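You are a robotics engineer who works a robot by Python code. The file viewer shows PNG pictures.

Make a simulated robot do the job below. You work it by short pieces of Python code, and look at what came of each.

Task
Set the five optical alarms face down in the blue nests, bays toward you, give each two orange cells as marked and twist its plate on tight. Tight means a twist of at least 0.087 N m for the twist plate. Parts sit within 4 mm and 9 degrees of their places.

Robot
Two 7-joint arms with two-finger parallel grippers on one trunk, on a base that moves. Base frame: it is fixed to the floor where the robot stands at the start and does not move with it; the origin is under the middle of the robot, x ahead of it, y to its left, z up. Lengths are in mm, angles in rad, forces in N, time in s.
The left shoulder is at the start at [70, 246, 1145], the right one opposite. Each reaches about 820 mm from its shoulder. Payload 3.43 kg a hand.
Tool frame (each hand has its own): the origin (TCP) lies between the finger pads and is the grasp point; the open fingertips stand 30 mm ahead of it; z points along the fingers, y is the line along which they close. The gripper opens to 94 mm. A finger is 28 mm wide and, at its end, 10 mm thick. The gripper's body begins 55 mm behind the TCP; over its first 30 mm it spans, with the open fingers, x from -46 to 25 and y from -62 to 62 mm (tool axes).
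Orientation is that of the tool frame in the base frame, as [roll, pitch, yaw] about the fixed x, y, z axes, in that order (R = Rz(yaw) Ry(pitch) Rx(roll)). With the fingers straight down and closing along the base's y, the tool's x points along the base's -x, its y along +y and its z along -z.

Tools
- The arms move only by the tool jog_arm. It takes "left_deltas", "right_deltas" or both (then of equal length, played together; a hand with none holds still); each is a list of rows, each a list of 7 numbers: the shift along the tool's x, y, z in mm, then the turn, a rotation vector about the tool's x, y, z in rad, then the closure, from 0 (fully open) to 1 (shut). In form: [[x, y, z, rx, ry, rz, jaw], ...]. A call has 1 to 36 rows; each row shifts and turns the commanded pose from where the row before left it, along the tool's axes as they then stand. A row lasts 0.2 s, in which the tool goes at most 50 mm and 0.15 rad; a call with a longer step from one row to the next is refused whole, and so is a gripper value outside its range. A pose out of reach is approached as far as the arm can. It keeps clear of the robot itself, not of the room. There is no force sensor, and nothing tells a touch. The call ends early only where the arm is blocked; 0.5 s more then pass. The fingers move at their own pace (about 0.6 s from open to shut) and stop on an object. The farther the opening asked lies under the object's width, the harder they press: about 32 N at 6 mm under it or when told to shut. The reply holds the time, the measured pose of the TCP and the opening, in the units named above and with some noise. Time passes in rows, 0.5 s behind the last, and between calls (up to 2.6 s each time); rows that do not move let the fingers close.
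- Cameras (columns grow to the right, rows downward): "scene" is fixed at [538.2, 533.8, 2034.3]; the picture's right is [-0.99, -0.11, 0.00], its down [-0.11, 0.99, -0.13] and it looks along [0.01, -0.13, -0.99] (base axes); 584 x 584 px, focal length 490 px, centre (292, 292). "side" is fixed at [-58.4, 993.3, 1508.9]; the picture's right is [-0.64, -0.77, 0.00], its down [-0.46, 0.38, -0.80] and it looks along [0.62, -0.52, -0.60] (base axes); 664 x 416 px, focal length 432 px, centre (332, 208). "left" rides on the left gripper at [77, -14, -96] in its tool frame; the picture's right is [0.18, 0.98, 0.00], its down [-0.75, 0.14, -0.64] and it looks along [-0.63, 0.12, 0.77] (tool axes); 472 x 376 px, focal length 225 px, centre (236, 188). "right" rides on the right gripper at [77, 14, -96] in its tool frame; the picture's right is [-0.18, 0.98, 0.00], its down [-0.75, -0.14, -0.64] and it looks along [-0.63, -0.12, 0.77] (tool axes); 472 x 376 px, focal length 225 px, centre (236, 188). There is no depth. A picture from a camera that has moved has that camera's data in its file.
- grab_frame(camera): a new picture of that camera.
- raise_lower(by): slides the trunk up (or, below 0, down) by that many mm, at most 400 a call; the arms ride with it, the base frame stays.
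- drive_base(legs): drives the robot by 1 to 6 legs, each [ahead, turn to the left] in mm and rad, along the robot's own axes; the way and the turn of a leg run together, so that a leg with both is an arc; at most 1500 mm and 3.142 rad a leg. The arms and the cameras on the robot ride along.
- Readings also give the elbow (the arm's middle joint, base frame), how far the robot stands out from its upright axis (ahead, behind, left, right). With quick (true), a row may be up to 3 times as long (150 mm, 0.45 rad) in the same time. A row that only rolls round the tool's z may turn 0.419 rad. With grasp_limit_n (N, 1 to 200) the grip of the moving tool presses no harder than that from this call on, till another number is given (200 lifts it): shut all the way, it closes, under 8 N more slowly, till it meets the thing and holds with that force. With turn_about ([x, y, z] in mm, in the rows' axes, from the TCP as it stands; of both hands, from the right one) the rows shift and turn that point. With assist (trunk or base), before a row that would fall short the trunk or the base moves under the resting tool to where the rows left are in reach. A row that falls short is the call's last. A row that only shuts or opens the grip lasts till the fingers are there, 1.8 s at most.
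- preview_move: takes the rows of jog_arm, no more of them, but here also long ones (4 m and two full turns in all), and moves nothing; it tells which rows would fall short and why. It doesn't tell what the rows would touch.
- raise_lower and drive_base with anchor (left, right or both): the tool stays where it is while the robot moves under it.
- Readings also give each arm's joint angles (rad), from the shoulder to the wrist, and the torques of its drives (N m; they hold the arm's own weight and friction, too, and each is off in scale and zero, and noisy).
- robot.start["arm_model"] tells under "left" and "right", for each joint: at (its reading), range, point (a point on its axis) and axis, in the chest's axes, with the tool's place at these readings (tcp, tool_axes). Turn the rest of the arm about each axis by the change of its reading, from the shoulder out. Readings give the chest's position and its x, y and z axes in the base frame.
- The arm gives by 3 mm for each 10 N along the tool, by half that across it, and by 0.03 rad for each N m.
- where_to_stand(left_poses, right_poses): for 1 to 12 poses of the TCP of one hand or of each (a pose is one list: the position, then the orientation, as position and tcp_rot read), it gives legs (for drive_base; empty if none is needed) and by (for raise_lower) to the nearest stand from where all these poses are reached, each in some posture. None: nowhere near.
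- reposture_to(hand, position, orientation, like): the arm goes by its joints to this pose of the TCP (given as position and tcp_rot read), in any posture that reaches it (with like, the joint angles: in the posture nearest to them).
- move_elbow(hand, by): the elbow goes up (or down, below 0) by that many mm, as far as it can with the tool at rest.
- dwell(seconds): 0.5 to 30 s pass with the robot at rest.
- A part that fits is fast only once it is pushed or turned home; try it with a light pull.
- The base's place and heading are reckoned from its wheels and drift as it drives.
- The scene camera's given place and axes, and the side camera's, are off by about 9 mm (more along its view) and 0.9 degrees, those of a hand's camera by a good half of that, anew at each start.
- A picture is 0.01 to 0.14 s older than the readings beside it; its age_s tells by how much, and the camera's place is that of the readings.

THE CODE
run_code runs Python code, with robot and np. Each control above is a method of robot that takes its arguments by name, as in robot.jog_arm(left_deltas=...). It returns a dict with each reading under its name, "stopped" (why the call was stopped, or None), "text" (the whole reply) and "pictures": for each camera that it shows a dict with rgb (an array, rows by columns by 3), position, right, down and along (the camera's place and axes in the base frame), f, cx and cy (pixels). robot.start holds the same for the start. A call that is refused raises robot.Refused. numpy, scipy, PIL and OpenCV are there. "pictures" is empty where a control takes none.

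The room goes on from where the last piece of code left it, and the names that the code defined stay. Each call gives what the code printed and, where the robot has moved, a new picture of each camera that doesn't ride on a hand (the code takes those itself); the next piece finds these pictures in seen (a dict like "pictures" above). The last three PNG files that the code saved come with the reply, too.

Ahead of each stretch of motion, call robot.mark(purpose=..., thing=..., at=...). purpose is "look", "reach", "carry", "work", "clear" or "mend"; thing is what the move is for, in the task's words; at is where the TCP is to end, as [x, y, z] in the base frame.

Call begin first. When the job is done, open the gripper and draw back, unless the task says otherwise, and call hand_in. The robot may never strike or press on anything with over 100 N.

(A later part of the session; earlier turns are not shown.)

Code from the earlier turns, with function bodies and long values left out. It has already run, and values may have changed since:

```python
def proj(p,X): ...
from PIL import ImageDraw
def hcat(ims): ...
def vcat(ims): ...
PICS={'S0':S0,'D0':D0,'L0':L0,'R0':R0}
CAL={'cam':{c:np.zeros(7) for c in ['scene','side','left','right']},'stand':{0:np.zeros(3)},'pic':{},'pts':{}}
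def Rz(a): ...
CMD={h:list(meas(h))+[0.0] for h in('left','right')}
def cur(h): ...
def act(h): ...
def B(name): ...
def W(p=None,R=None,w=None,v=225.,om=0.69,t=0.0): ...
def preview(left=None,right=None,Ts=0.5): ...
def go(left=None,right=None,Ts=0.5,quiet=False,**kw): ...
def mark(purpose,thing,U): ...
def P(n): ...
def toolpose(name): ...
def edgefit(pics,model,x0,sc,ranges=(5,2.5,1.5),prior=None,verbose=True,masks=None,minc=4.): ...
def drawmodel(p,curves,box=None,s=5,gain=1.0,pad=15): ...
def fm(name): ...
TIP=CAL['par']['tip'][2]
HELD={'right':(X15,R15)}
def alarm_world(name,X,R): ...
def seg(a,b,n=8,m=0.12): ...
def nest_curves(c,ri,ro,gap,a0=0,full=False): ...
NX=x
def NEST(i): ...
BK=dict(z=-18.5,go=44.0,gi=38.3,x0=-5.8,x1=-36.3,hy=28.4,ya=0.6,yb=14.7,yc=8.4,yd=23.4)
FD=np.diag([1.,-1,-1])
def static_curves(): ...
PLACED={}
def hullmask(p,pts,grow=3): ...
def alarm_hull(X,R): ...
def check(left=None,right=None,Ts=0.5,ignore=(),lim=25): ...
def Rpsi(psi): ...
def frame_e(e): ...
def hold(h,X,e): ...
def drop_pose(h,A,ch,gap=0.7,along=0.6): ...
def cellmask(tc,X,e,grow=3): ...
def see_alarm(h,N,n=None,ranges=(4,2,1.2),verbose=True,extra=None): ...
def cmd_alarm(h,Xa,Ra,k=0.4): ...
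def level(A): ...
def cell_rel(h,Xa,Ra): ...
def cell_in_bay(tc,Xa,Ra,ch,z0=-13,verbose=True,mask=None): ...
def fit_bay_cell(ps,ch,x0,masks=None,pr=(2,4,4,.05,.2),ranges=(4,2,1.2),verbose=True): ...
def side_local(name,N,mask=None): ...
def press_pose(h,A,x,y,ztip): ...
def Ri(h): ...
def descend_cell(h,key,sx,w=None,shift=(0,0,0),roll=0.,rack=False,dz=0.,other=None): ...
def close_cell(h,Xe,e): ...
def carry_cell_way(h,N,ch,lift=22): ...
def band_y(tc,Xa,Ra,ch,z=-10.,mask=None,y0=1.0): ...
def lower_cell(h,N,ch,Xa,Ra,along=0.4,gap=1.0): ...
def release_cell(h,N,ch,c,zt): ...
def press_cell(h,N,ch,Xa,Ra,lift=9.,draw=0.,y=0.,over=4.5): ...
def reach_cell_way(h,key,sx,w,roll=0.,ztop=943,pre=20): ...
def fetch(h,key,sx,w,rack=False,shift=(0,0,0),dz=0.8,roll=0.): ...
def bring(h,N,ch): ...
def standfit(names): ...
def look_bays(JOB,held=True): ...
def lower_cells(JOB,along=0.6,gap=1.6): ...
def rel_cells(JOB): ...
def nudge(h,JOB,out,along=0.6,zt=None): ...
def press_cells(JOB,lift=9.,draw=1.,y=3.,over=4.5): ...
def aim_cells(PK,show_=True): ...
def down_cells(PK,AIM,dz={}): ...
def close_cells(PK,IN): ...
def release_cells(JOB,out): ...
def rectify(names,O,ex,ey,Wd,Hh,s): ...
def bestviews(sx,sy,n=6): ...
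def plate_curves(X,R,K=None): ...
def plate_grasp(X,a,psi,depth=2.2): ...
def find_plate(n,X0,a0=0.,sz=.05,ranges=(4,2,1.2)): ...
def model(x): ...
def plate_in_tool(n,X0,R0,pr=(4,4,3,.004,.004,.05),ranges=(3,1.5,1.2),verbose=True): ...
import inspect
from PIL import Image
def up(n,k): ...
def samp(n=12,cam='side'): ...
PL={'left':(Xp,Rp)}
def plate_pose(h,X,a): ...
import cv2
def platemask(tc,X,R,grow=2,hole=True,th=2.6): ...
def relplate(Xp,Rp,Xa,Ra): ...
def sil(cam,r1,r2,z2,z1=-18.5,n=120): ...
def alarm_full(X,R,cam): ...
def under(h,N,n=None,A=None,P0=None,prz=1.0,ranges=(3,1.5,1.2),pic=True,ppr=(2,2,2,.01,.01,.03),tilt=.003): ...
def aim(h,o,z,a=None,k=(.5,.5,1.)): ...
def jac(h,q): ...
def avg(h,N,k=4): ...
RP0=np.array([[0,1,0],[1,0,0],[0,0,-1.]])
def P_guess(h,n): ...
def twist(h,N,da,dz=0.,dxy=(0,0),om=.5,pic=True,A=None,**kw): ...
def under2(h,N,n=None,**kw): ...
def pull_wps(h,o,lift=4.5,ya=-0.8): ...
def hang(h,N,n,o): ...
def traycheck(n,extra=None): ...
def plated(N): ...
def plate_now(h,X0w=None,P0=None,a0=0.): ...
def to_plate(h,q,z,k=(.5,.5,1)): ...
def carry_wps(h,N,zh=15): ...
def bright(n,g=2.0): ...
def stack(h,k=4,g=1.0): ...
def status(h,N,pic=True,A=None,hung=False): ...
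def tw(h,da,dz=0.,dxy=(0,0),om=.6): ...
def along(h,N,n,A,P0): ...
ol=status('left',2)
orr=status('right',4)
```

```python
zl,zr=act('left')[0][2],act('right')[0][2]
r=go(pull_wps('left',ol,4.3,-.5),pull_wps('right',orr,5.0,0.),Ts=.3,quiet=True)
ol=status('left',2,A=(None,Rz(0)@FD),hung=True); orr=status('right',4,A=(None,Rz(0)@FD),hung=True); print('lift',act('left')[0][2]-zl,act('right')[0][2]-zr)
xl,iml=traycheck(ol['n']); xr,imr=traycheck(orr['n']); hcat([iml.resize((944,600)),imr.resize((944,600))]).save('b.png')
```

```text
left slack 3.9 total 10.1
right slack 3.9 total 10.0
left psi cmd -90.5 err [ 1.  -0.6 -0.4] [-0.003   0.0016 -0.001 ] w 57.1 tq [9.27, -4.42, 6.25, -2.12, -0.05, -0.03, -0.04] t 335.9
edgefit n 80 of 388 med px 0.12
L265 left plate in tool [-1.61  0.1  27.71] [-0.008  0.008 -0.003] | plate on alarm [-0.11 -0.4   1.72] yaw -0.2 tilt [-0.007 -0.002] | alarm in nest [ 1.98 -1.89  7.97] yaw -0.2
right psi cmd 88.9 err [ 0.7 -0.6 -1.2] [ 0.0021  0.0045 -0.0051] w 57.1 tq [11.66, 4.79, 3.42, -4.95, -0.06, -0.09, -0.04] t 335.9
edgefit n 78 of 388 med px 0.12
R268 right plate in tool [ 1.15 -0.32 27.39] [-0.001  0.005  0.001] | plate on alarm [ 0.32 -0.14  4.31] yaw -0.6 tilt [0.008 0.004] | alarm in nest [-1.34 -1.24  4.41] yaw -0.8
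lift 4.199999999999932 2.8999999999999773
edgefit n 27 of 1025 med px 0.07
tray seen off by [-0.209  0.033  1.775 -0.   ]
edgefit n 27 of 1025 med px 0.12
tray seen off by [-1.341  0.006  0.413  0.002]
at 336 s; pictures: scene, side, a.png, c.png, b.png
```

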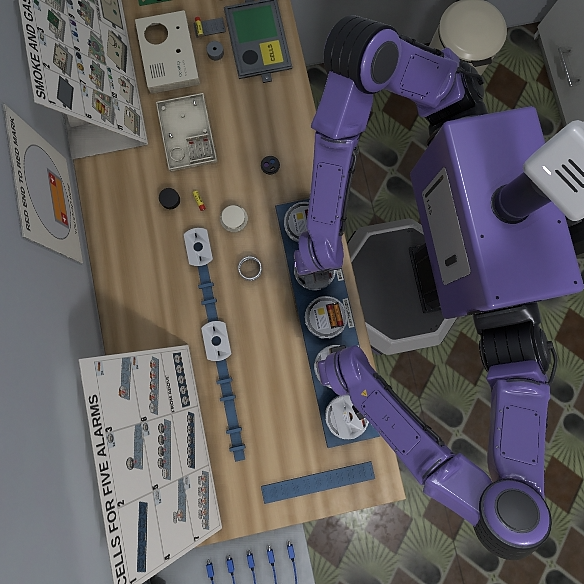

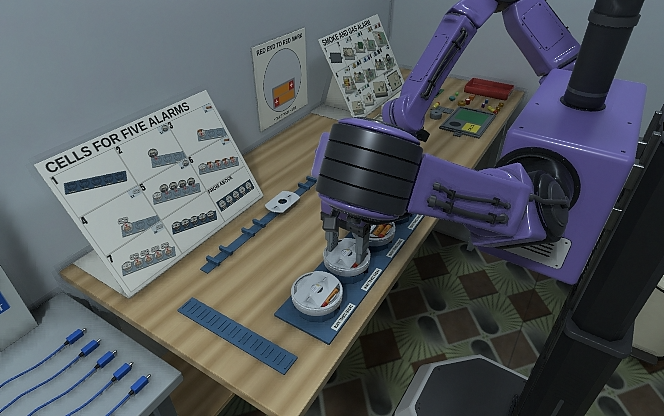

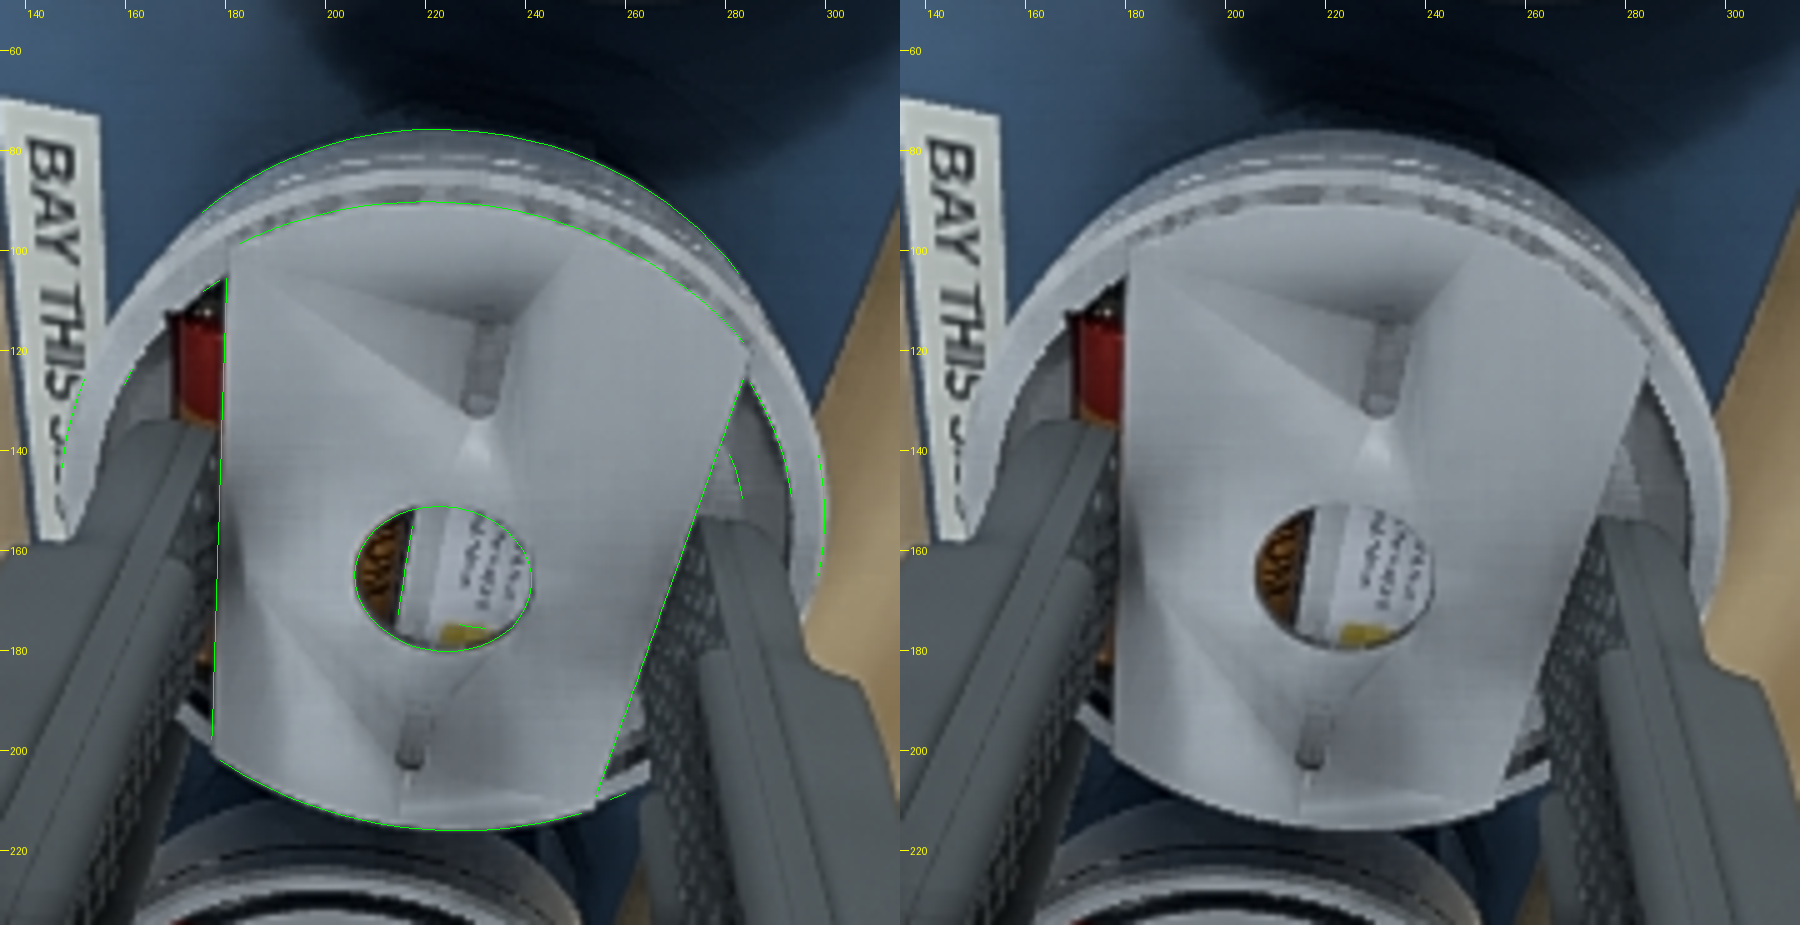

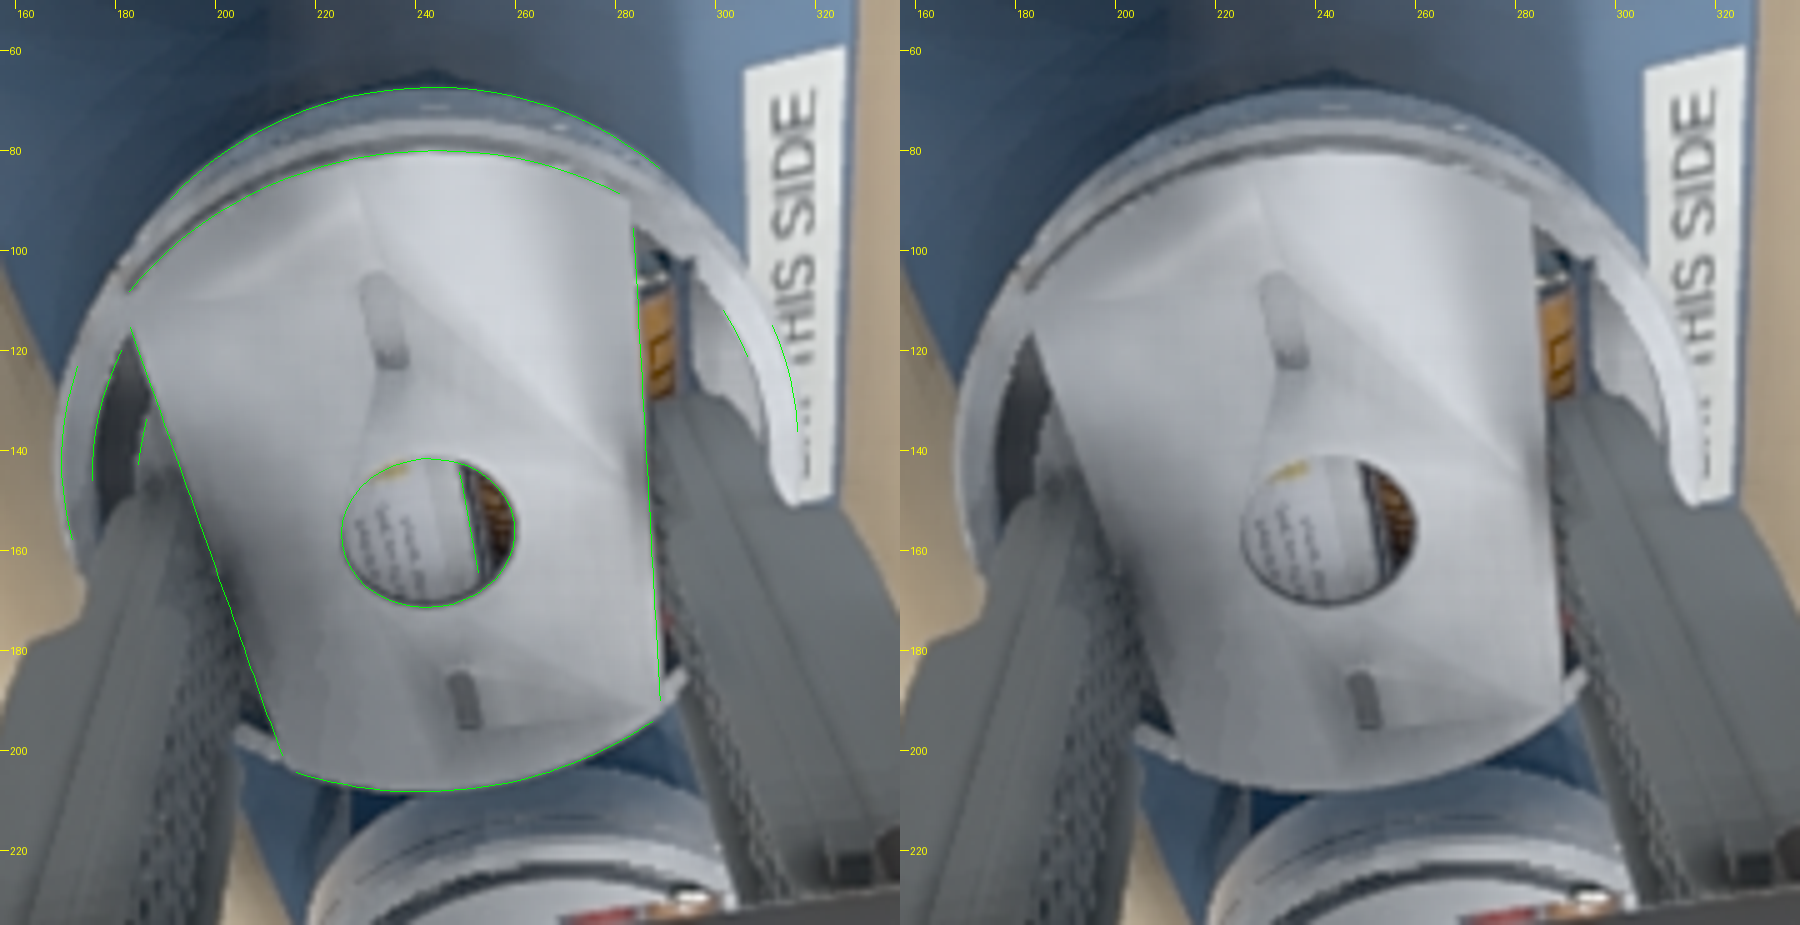

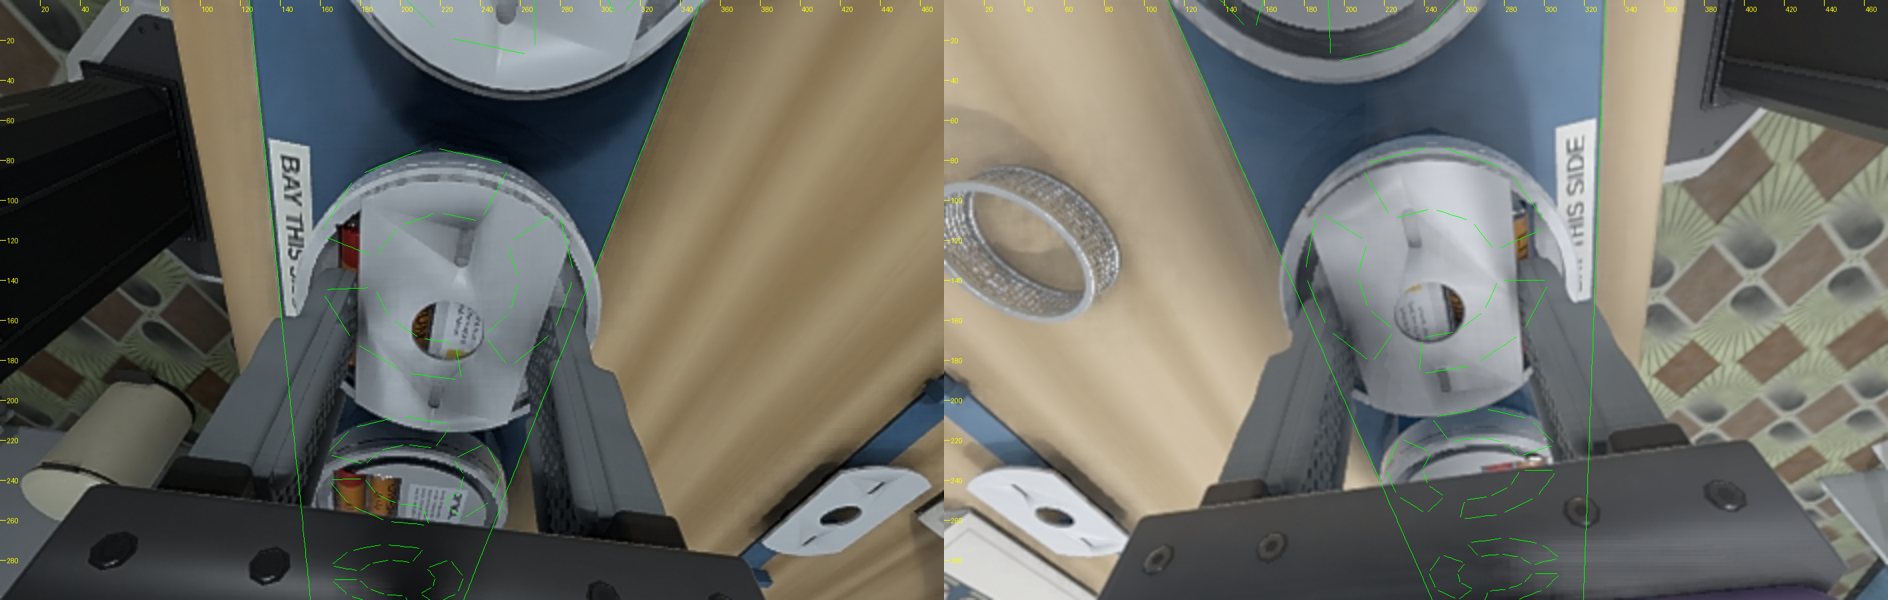

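```python
print(list(CAL['pic'].keys()))
for k in PICS:
    if PICS[k]['cam'] in CMD and (k in CAL['pic']):
        X,R=toolpose(k); print(k,np.round(X,0),round(np.degrees(np.arctan2(-R[1,0],-R[0,0]))),np.round(R[:,2],2),PICS[k]['stand'])
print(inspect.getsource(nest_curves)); print(NX,[np.round(P(n),1) for n in('C1','C2','C3','C4')])
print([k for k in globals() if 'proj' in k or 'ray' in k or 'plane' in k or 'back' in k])
```

```text
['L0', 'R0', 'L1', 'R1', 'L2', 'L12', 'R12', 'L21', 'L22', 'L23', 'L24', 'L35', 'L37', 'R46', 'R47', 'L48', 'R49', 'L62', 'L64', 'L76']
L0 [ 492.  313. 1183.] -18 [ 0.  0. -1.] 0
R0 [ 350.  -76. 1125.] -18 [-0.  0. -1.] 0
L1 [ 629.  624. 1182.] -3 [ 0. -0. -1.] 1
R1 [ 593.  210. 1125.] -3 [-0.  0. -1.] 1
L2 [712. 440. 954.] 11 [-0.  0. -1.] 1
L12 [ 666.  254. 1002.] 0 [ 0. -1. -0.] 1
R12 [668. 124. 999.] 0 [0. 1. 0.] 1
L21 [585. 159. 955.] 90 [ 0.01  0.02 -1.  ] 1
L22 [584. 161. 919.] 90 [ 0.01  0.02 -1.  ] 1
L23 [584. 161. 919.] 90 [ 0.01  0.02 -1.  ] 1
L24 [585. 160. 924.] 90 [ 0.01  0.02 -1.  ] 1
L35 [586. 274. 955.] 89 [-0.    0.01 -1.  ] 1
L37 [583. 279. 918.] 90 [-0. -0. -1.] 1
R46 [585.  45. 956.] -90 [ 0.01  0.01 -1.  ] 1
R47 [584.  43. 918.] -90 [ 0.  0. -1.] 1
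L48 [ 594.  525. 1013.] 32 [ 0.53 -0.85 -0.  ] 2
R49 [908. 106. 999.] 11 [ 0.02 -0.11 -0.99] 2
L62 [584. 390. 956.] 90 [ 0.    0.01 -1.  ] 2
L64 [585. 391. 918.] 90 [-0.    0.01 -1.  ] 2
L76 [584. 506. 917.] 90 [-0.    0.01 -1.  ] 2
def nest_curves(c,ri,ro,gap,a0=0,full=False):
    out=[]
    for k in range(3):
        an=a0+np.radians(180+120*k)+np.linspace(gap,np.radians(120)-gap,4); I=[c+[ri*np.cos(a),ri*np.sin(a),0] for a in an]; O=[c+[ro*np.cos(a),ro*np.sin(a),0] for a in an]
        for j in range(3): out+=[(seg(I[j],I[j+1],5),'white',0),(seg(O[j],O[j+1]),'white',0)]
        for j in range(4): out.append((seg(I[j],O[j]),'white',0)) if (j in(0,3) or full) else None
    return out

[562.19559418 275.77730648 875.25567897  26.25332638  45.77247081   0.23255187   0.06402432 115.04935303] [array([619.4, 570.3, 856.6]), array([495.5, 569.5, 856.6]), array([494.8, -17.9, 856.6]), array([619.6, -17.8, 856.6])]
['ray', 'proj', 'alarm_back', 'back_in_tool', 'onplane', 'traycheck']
at 336 s; pictures: none, as the robot has not moved
```

```python
def ortho(p,u0,u1,v0,v1,z,s=3):
    v=np.arange(v1,v0,-1/s); u=np.arange(u1,u0,-1/s); U,V=np.meshgrid(u,v,indexing='ij')
    X=np.stack([U.ravel(),V.ravel(),0*U.ravel()+z],1); P2=(proj(p,X)-.5).reshape(*U.shape,2).astype(np.float32)
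    bad=((X-p['position'])@p['along']<10).reshape(U.shape); P2[bad]=-9
    im=Image.fromarray(cv2.remap(p['rgb'],P2[...,0],P2[...,1],cv2.INTER_CUBIC)); d=ImageDraw.Draw(im)
    for vv in range(int(v0//20+1)*20,int(v1),20): d.line([(v1-vv)*s,0,(v1-vv)*s,6],fill=(255,255,0)); d.text(((v1-vv)*s+2,6),str(vv),fill=(255,255,0))
    for uu in range(int(u0//10+1)*10,int(u1),10): d.line([0,(u1-uu)*s,6,(u1-uu)*s],fill=(255,255,0)); d.text((8,(u1-uu)*s-5),str(uu),fill=(255,255,0))
    return im
vcat([ortho(B(k),485,535,-30,580,856.7) for k in('L0','R0','R1','L21','L35','L62','L76','R46','L48')]).save('a.png')
```

```text
at 336 s; pictures: a.png
```

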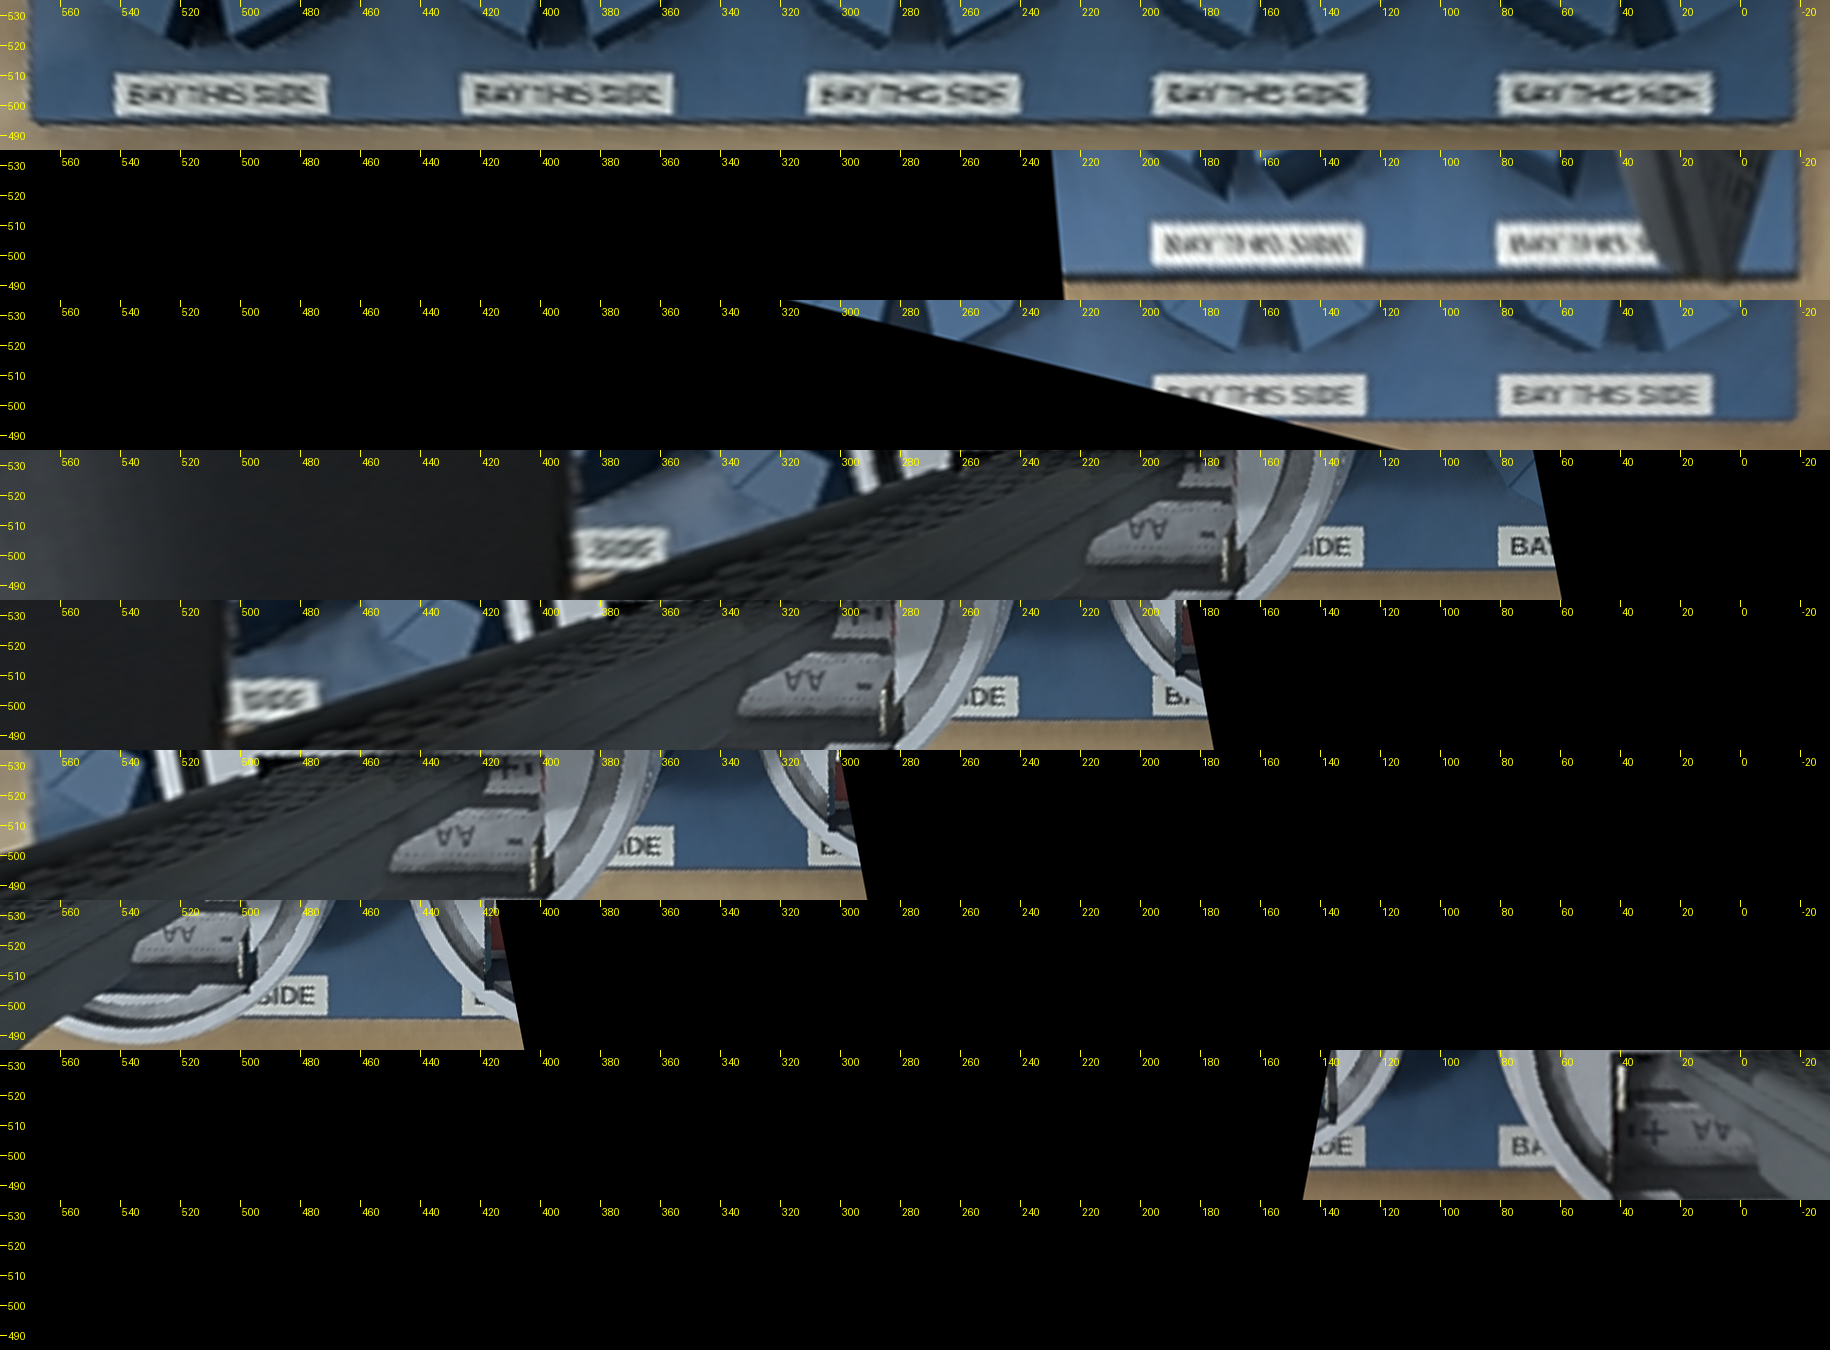

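```python
def label_curves(u0=496.8,u1=509.9,hl=35.3,z=856.8):
    o=[]
    for i in range(1,6):
        v=NEST(i)[1]; C=[[u0,v-hl,z],[u1,v-hl,z],[u1,v+hl,z],[u0,v+hl,z]]
        o+=[(seg(C[0],C[1],12,.12),'white',0),(seg(C[2],C[3],12,.12),'white',0),(seg(C[1],C[2],20,.03),'white',0)]
    return o
def traycheck(n,zs=1.,A=None):
    h=PICS[n]['cam']; p=B(n); p['rgb']=PICS[n]['rgb']; m=fm(n)>0
    for k,(X,R) in PLACED.items(): m=m|(hullmask(p,alarm_hull(X+[0,0,2],R))>0)
    cs=static_curves()[-4:]+label_curves(); cs=[(c[0][((c[0]-p['position'])@p['along']>40)&(np.linalg.norm(c[0]-p['position'],axis=1)<300)],)+tuple(c[1:]) for c in cs]; cs=[c for c in cs if len(c[0])>2]
    c0=toolpose(n)[0]
    x=edgefit([p],lambda x:[((c[0]-c0)@Rz(x[3]).T+c0+x[:3],)+tuple(c[1:]) for c in cs],[0]*4,[1,1,1,.01],masks=[m],ranges=(4,2,1.2),prior=np.array([3,3,zs,.01]),minc=3,verbose=False)
    print(n,'tray seen off by',np.round(x,3)); return x,drawmodel(p,[(c[0]-c0)@Rz(x[3]).T+c0+x[:3] for c in cs],box=(60,0,412,230),s=2.7)
def offset(o,N):
    x,im=traycheck(o['n']); Pw=alarm_world(o['n'],o['Xp'],o['Rp'])[0]; d=Pw-NEST(N)-x[:3]; print('   N',N,'plate top from nest',np.round(d,2)); return d,im
dl,iml=offset(ol,2); dr,imr=offset(orr,4); hcat([iml,imr]).save('b.png')
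for h,N,n,X in[('left',1,'L223',[-.3,.1,27.7]),('left',1,'L225',[-.76,.15,27.7]),('left',2,'L261',[-1.4,.2,27.8]),('right',4,'R264',[1.6,-.35,27.3])]:
    offset(dict(n=n,Xp=np.array(X),Rp=RP0),N)
```

```text
L265 tray seen off by [-0.162  0.099  1.7   -0.   ]
   N 2 plate top from nest [ 2.03 -2.45 26.49]
R268 tray seen off by [-1.258 -1.115  0.36   0.002]
   N 4 plate top from nest [ 0.21 -0.29 26.86]
L223 tray seen off by [-0.069 -0.685  1.243 -0.001]
   N 1 plate top from nest [ 0.21 -1.23 23.21]
L225 tray seen off by [-0.897 -0.802  1.809 -0.002]
   N 1 plate top from nest [ 1.58 -1.26 23.03]
L261 tray seen off by [-1.261 -3.412  0.971 -0.001]
   N 2 plate top from nest [ 0.13  0.21 23.14]
R264 tray seen off by [-1.507 -0.346  0.949  0.001]
   N 4 plate top from nest [ 0.2  -0.46 24.26]
at 336 s; pictures: b.png
```

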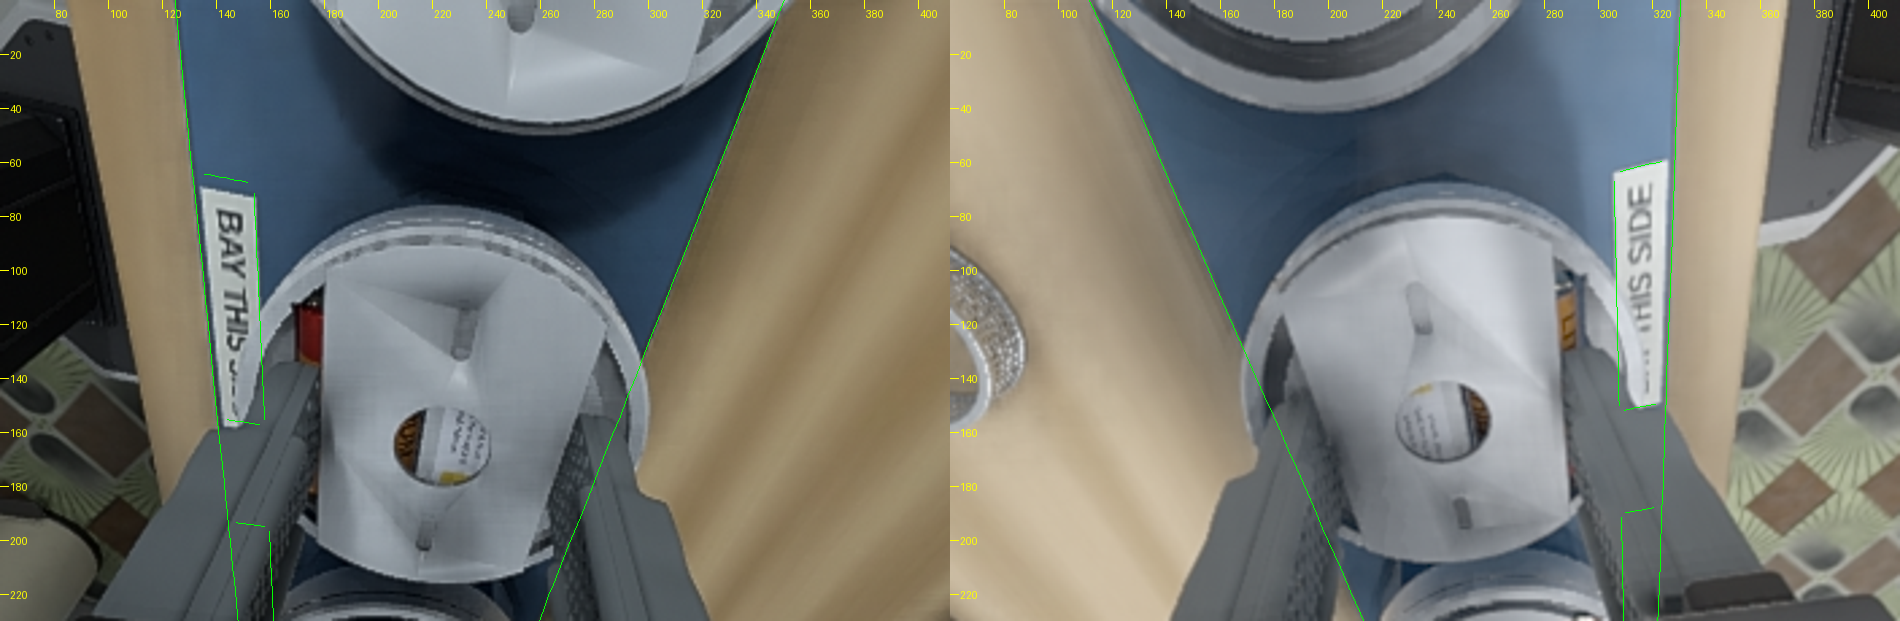

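```python
def traycheck(n,zs=1.,x0=(0,0,1,0)):
    h=PICS[n]['cam']; p=B(n); p['rgb']=PICS[n]['rgb']; m=fm(n)>0
    for k,(X,R) in PLACED.items(): m=m|(hullmask(p,alarm_hull(X+[0,0,2],R))>0)
    cs=static_curves()[-4:]+label_curves(); cs=[(c[0][((c[0]-p['position'])@p['along']>40)&(np.linalg.norm(c[0]-p['position'],axis=1)<300)],)+tuple(c[1:]) for c in cs]; cs=[c for c in cs if len(c[0])>2]
    c0=toolpose(n)[0]
    x=edgefit([p],lambda x:[((c[0]-c0)@Rz(x[3]).T+c0+x[:3],)+tuple(c[1:]) for c in cs],list(x0),[1,1,1,.01],masks=[m],ranges=(6,4,2,1.2),prior=np.array([4,6,zs,.01]),minc=3,verbose=False)
    print(n,'tray seen off by',np.round(x,3)); return x,drawmodel(p,[(c[0]-c0)@Rz(x[3]).T+c0+x[:3] for c in cs],box=(60,0,412,230),s=2.7)
def offset(o,N):
    x,im=traycheck(o['n'],x0=(-.7,-2,1,0) if PICS[o['n']]['cam']=='left' else (-1.3,-.7,.6,0)); Pw=alarm_world(o['n'],o['Xp'],o['Rp'])[0]; d=Pw-NEST(N)-x[:3]; print('   N',N,'plate top from nest',np.round(d,2)); return d,im
dl,iml=offset(ol,2)
def down_wp(h,d,dz):
    Xc,Rc=cur(h); e=act(h)[0]-Xc; return [W(Xc+[-d[0]+.5*e[0],-d[1]+.5*e[1],dz],v=15)]
assert np.abs(dl[:2]).max()<3
wl=down_wp('left',dl,-4.2); wr=down_wp('right',dr,-4.2)
r=go(wl,wr,Ts=.3,quiet=True)
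ol=status('left',2,A=(None,Rz(0)@FD),hung=True); orr=status('right',4,A=(None,Rz(0)@FD),hung=True)
dl,iml=offset(ol,2); dr,imr=offset(orr,4); hcat([iml,imr]).save('b.png')
```

```text
L265 tray seen off by [-0.149 -3.038  1.778  0.   ]
   N 2 plate top from nest [ 2.02  0.68 26.42]
left psi cmd -90.5 err [ 1.1 -0.2  1.2] [-0.003   0.0016 -0.001 ] w 57.1 tq [7.83, -5.25, 5.44, -1.36, 0.22, 0.14, 0.04] t 336.8
edgefit n 79 of 388 med px 0.11
L269 left plate in tool [-1.68  0.13 27.78] [-0.007  0.007 -0.004] | plate on alarm [-0.08 -0.45  1.73] yaw -0.0 tilt [-0.006 -0.002] | alarm in nest [ 0.24 -3.04  5.38] yaw -0.3
right psi cmd 88.9 err [-0.2 -0.2  0.3] [ 0.0021  0.0055 -0.0051] w 57.1 tq [11.18, 5.12, 2.72, -3.99, 0.08, -0.2, -0.02] t 336.8
edgefit n 78 of 388 med px 0.15
R272 right plate in tool [ 1.12 -0.31 27.41] [-0.001  0.005  0.   ] | plate on alarm [ 0.35 -0.08  3.86] yaw -0.5 tilt [0.006 0.003] | alarm in nest [-1.65 -0.49  2.84] yaw -0.8
L269 tray seen off by [-0.295 -3.516  2.424 -0.001]
   N 2 plate top from nest [ 0.43 -0.02 23.18]
R272 tray seen off by [-0.502  0.075  1.012  0.001]
   N 4 plate top from nest [-0.78 -0.64 24.19]
at 337 s; pictures: scene, side, a.png, c.png, b.png
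```

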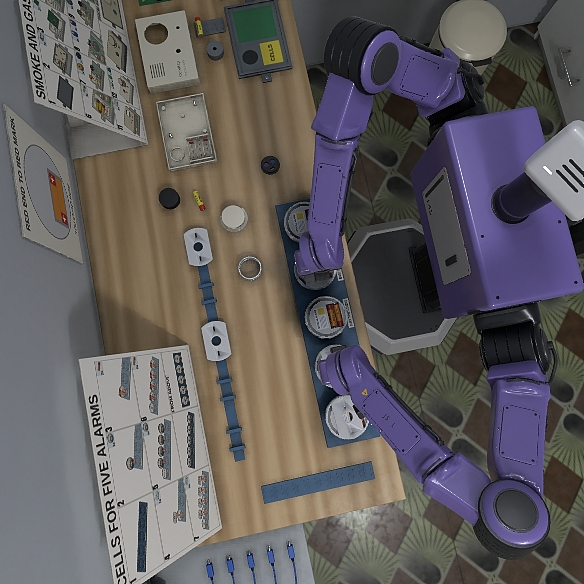

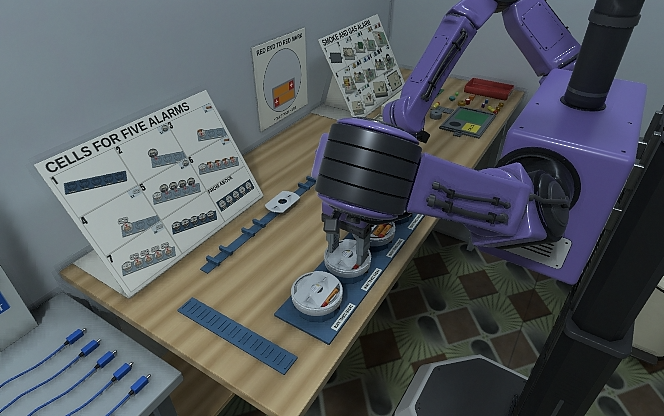

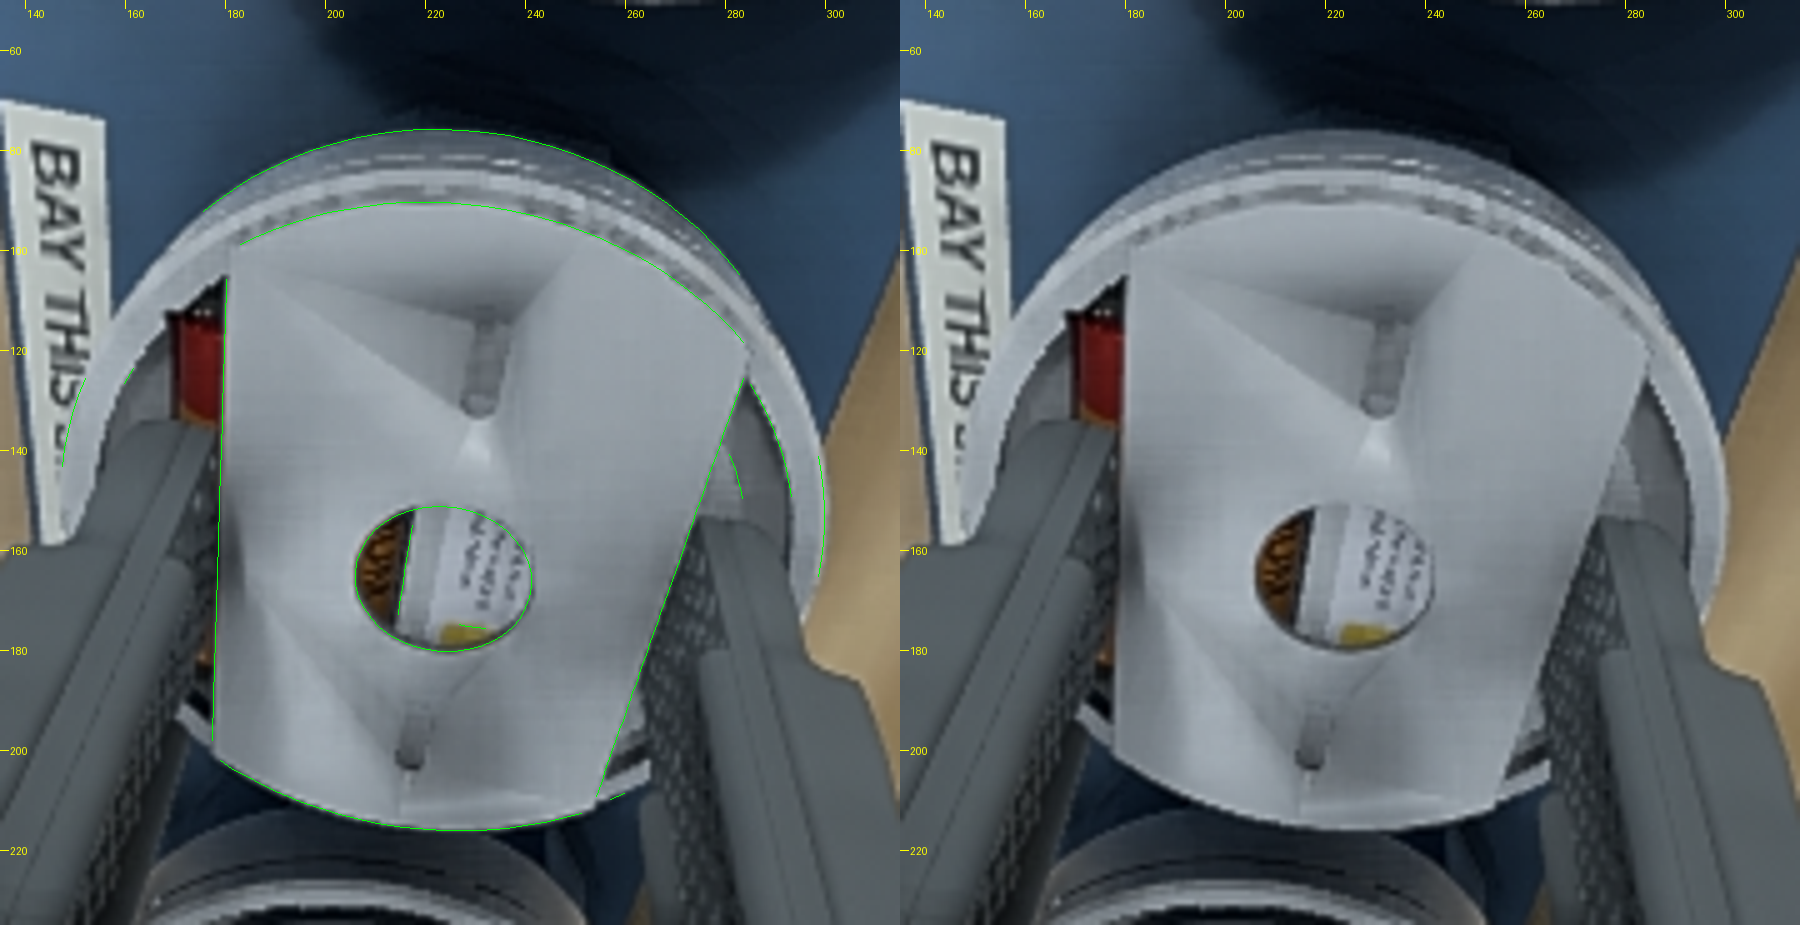

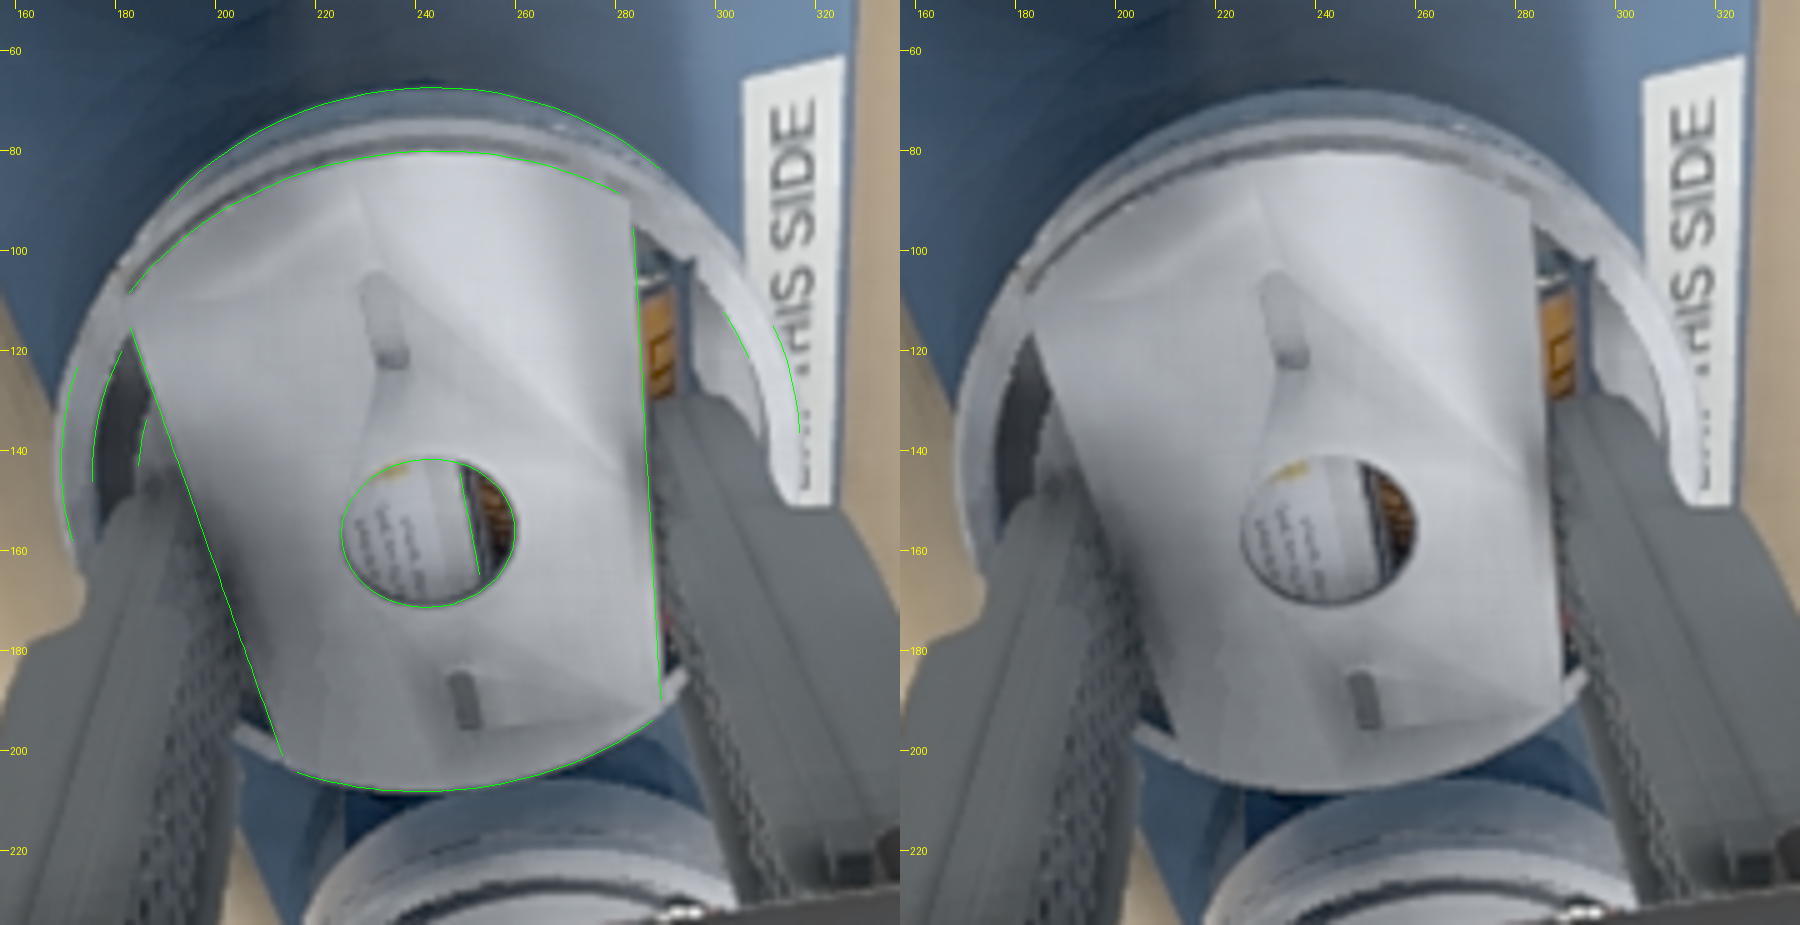

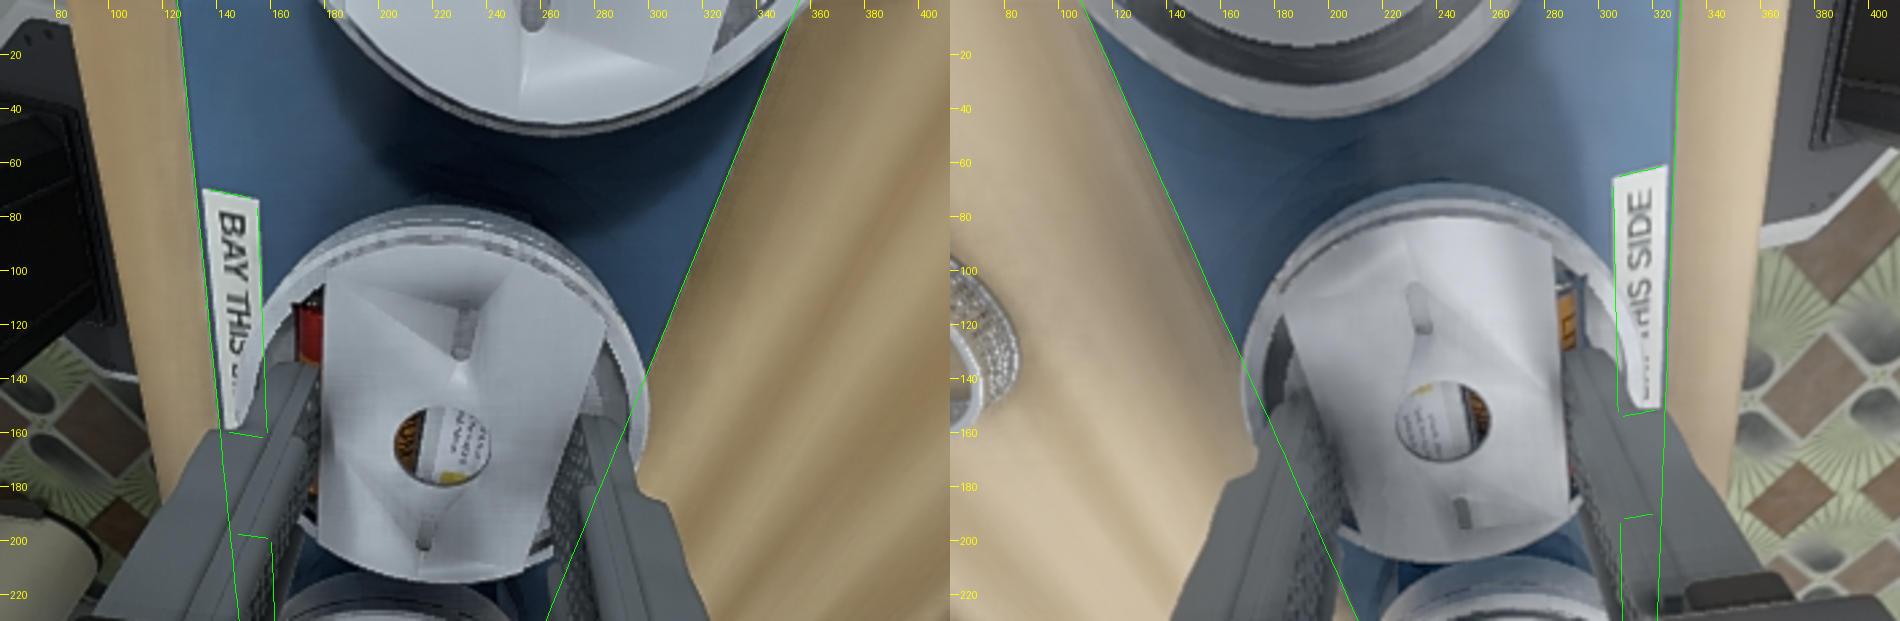

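```python
Xl0,Xr0=cur('left')[0],cur('right')[0]
mark('clear','twist plate',Xl0+[0,0,27])
r=go([W(Xl0+[0,0,1.8],w=64,t=.1),W(t=.2)],[W(Xr0+[0,0,1.5],w=64,t=.1),W(t=.2)],Ts=.1,quiet=True)
HELD['left']=HELD['right']=None
PLACED[2]=(NEST(2)+[.2,-2.5,4.6],FD.copy()); PLACED[4]=(NEST(4)+[-1.5,-.6,4.8],FD.copy()); plated(2); plated(4)
ql=plate_now('left',P0=PL['left']); qr=plate_now('right',P0=PL['right']); offset(ql,2); offset(qr,4)
H3=np.array([821.6,273.2,866.2]); H5=np.array([820.6,44.8,866.4])
wl=[W(Xl0+[0,0,27],w=68,v=110),W([765,300,950],Rpsi(-90),w=70),W(H3+[-1,1,TIP+13],v=170)]
wr=[W(Xr0+[0,0,27],w=68,v=110),W([765,72,950],Rpsi(90),w=70),W(H5+[-.5,0,TIP+13],v=170)]
check(wl,wr); r=preview(wl,wr)
```

```text
L273 left plate in tool [-1.31 -0.12 28.82] [-0.006  0.003 -0.006] w 63.9
R274 right plate in tool [-0.06 -2.39 28.45] [ 0.001  0.006 -0.009] w 64.0
L273 tray seen off by [-0.507 -2.589  1.4   -0.001]
   N 2 plate top from nest [-0.09 -0.19 22.95]
R274 tray seen off by [-1.602 -0.686  1.33   0.002]
   N 4 plate top from nest [ 1.43 -0.65 24.08]
rows 11 
  l-placed2: 0:5 1:14 2:22 3:23 
  r-placed4: 0:5 1:13 2:21 3:23 
  l-plate3: 9:16 10:13 
  r-plate5: 9:16 10:13
11 rows: every row is in reach
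at 338 s; pictures: scene, side
```

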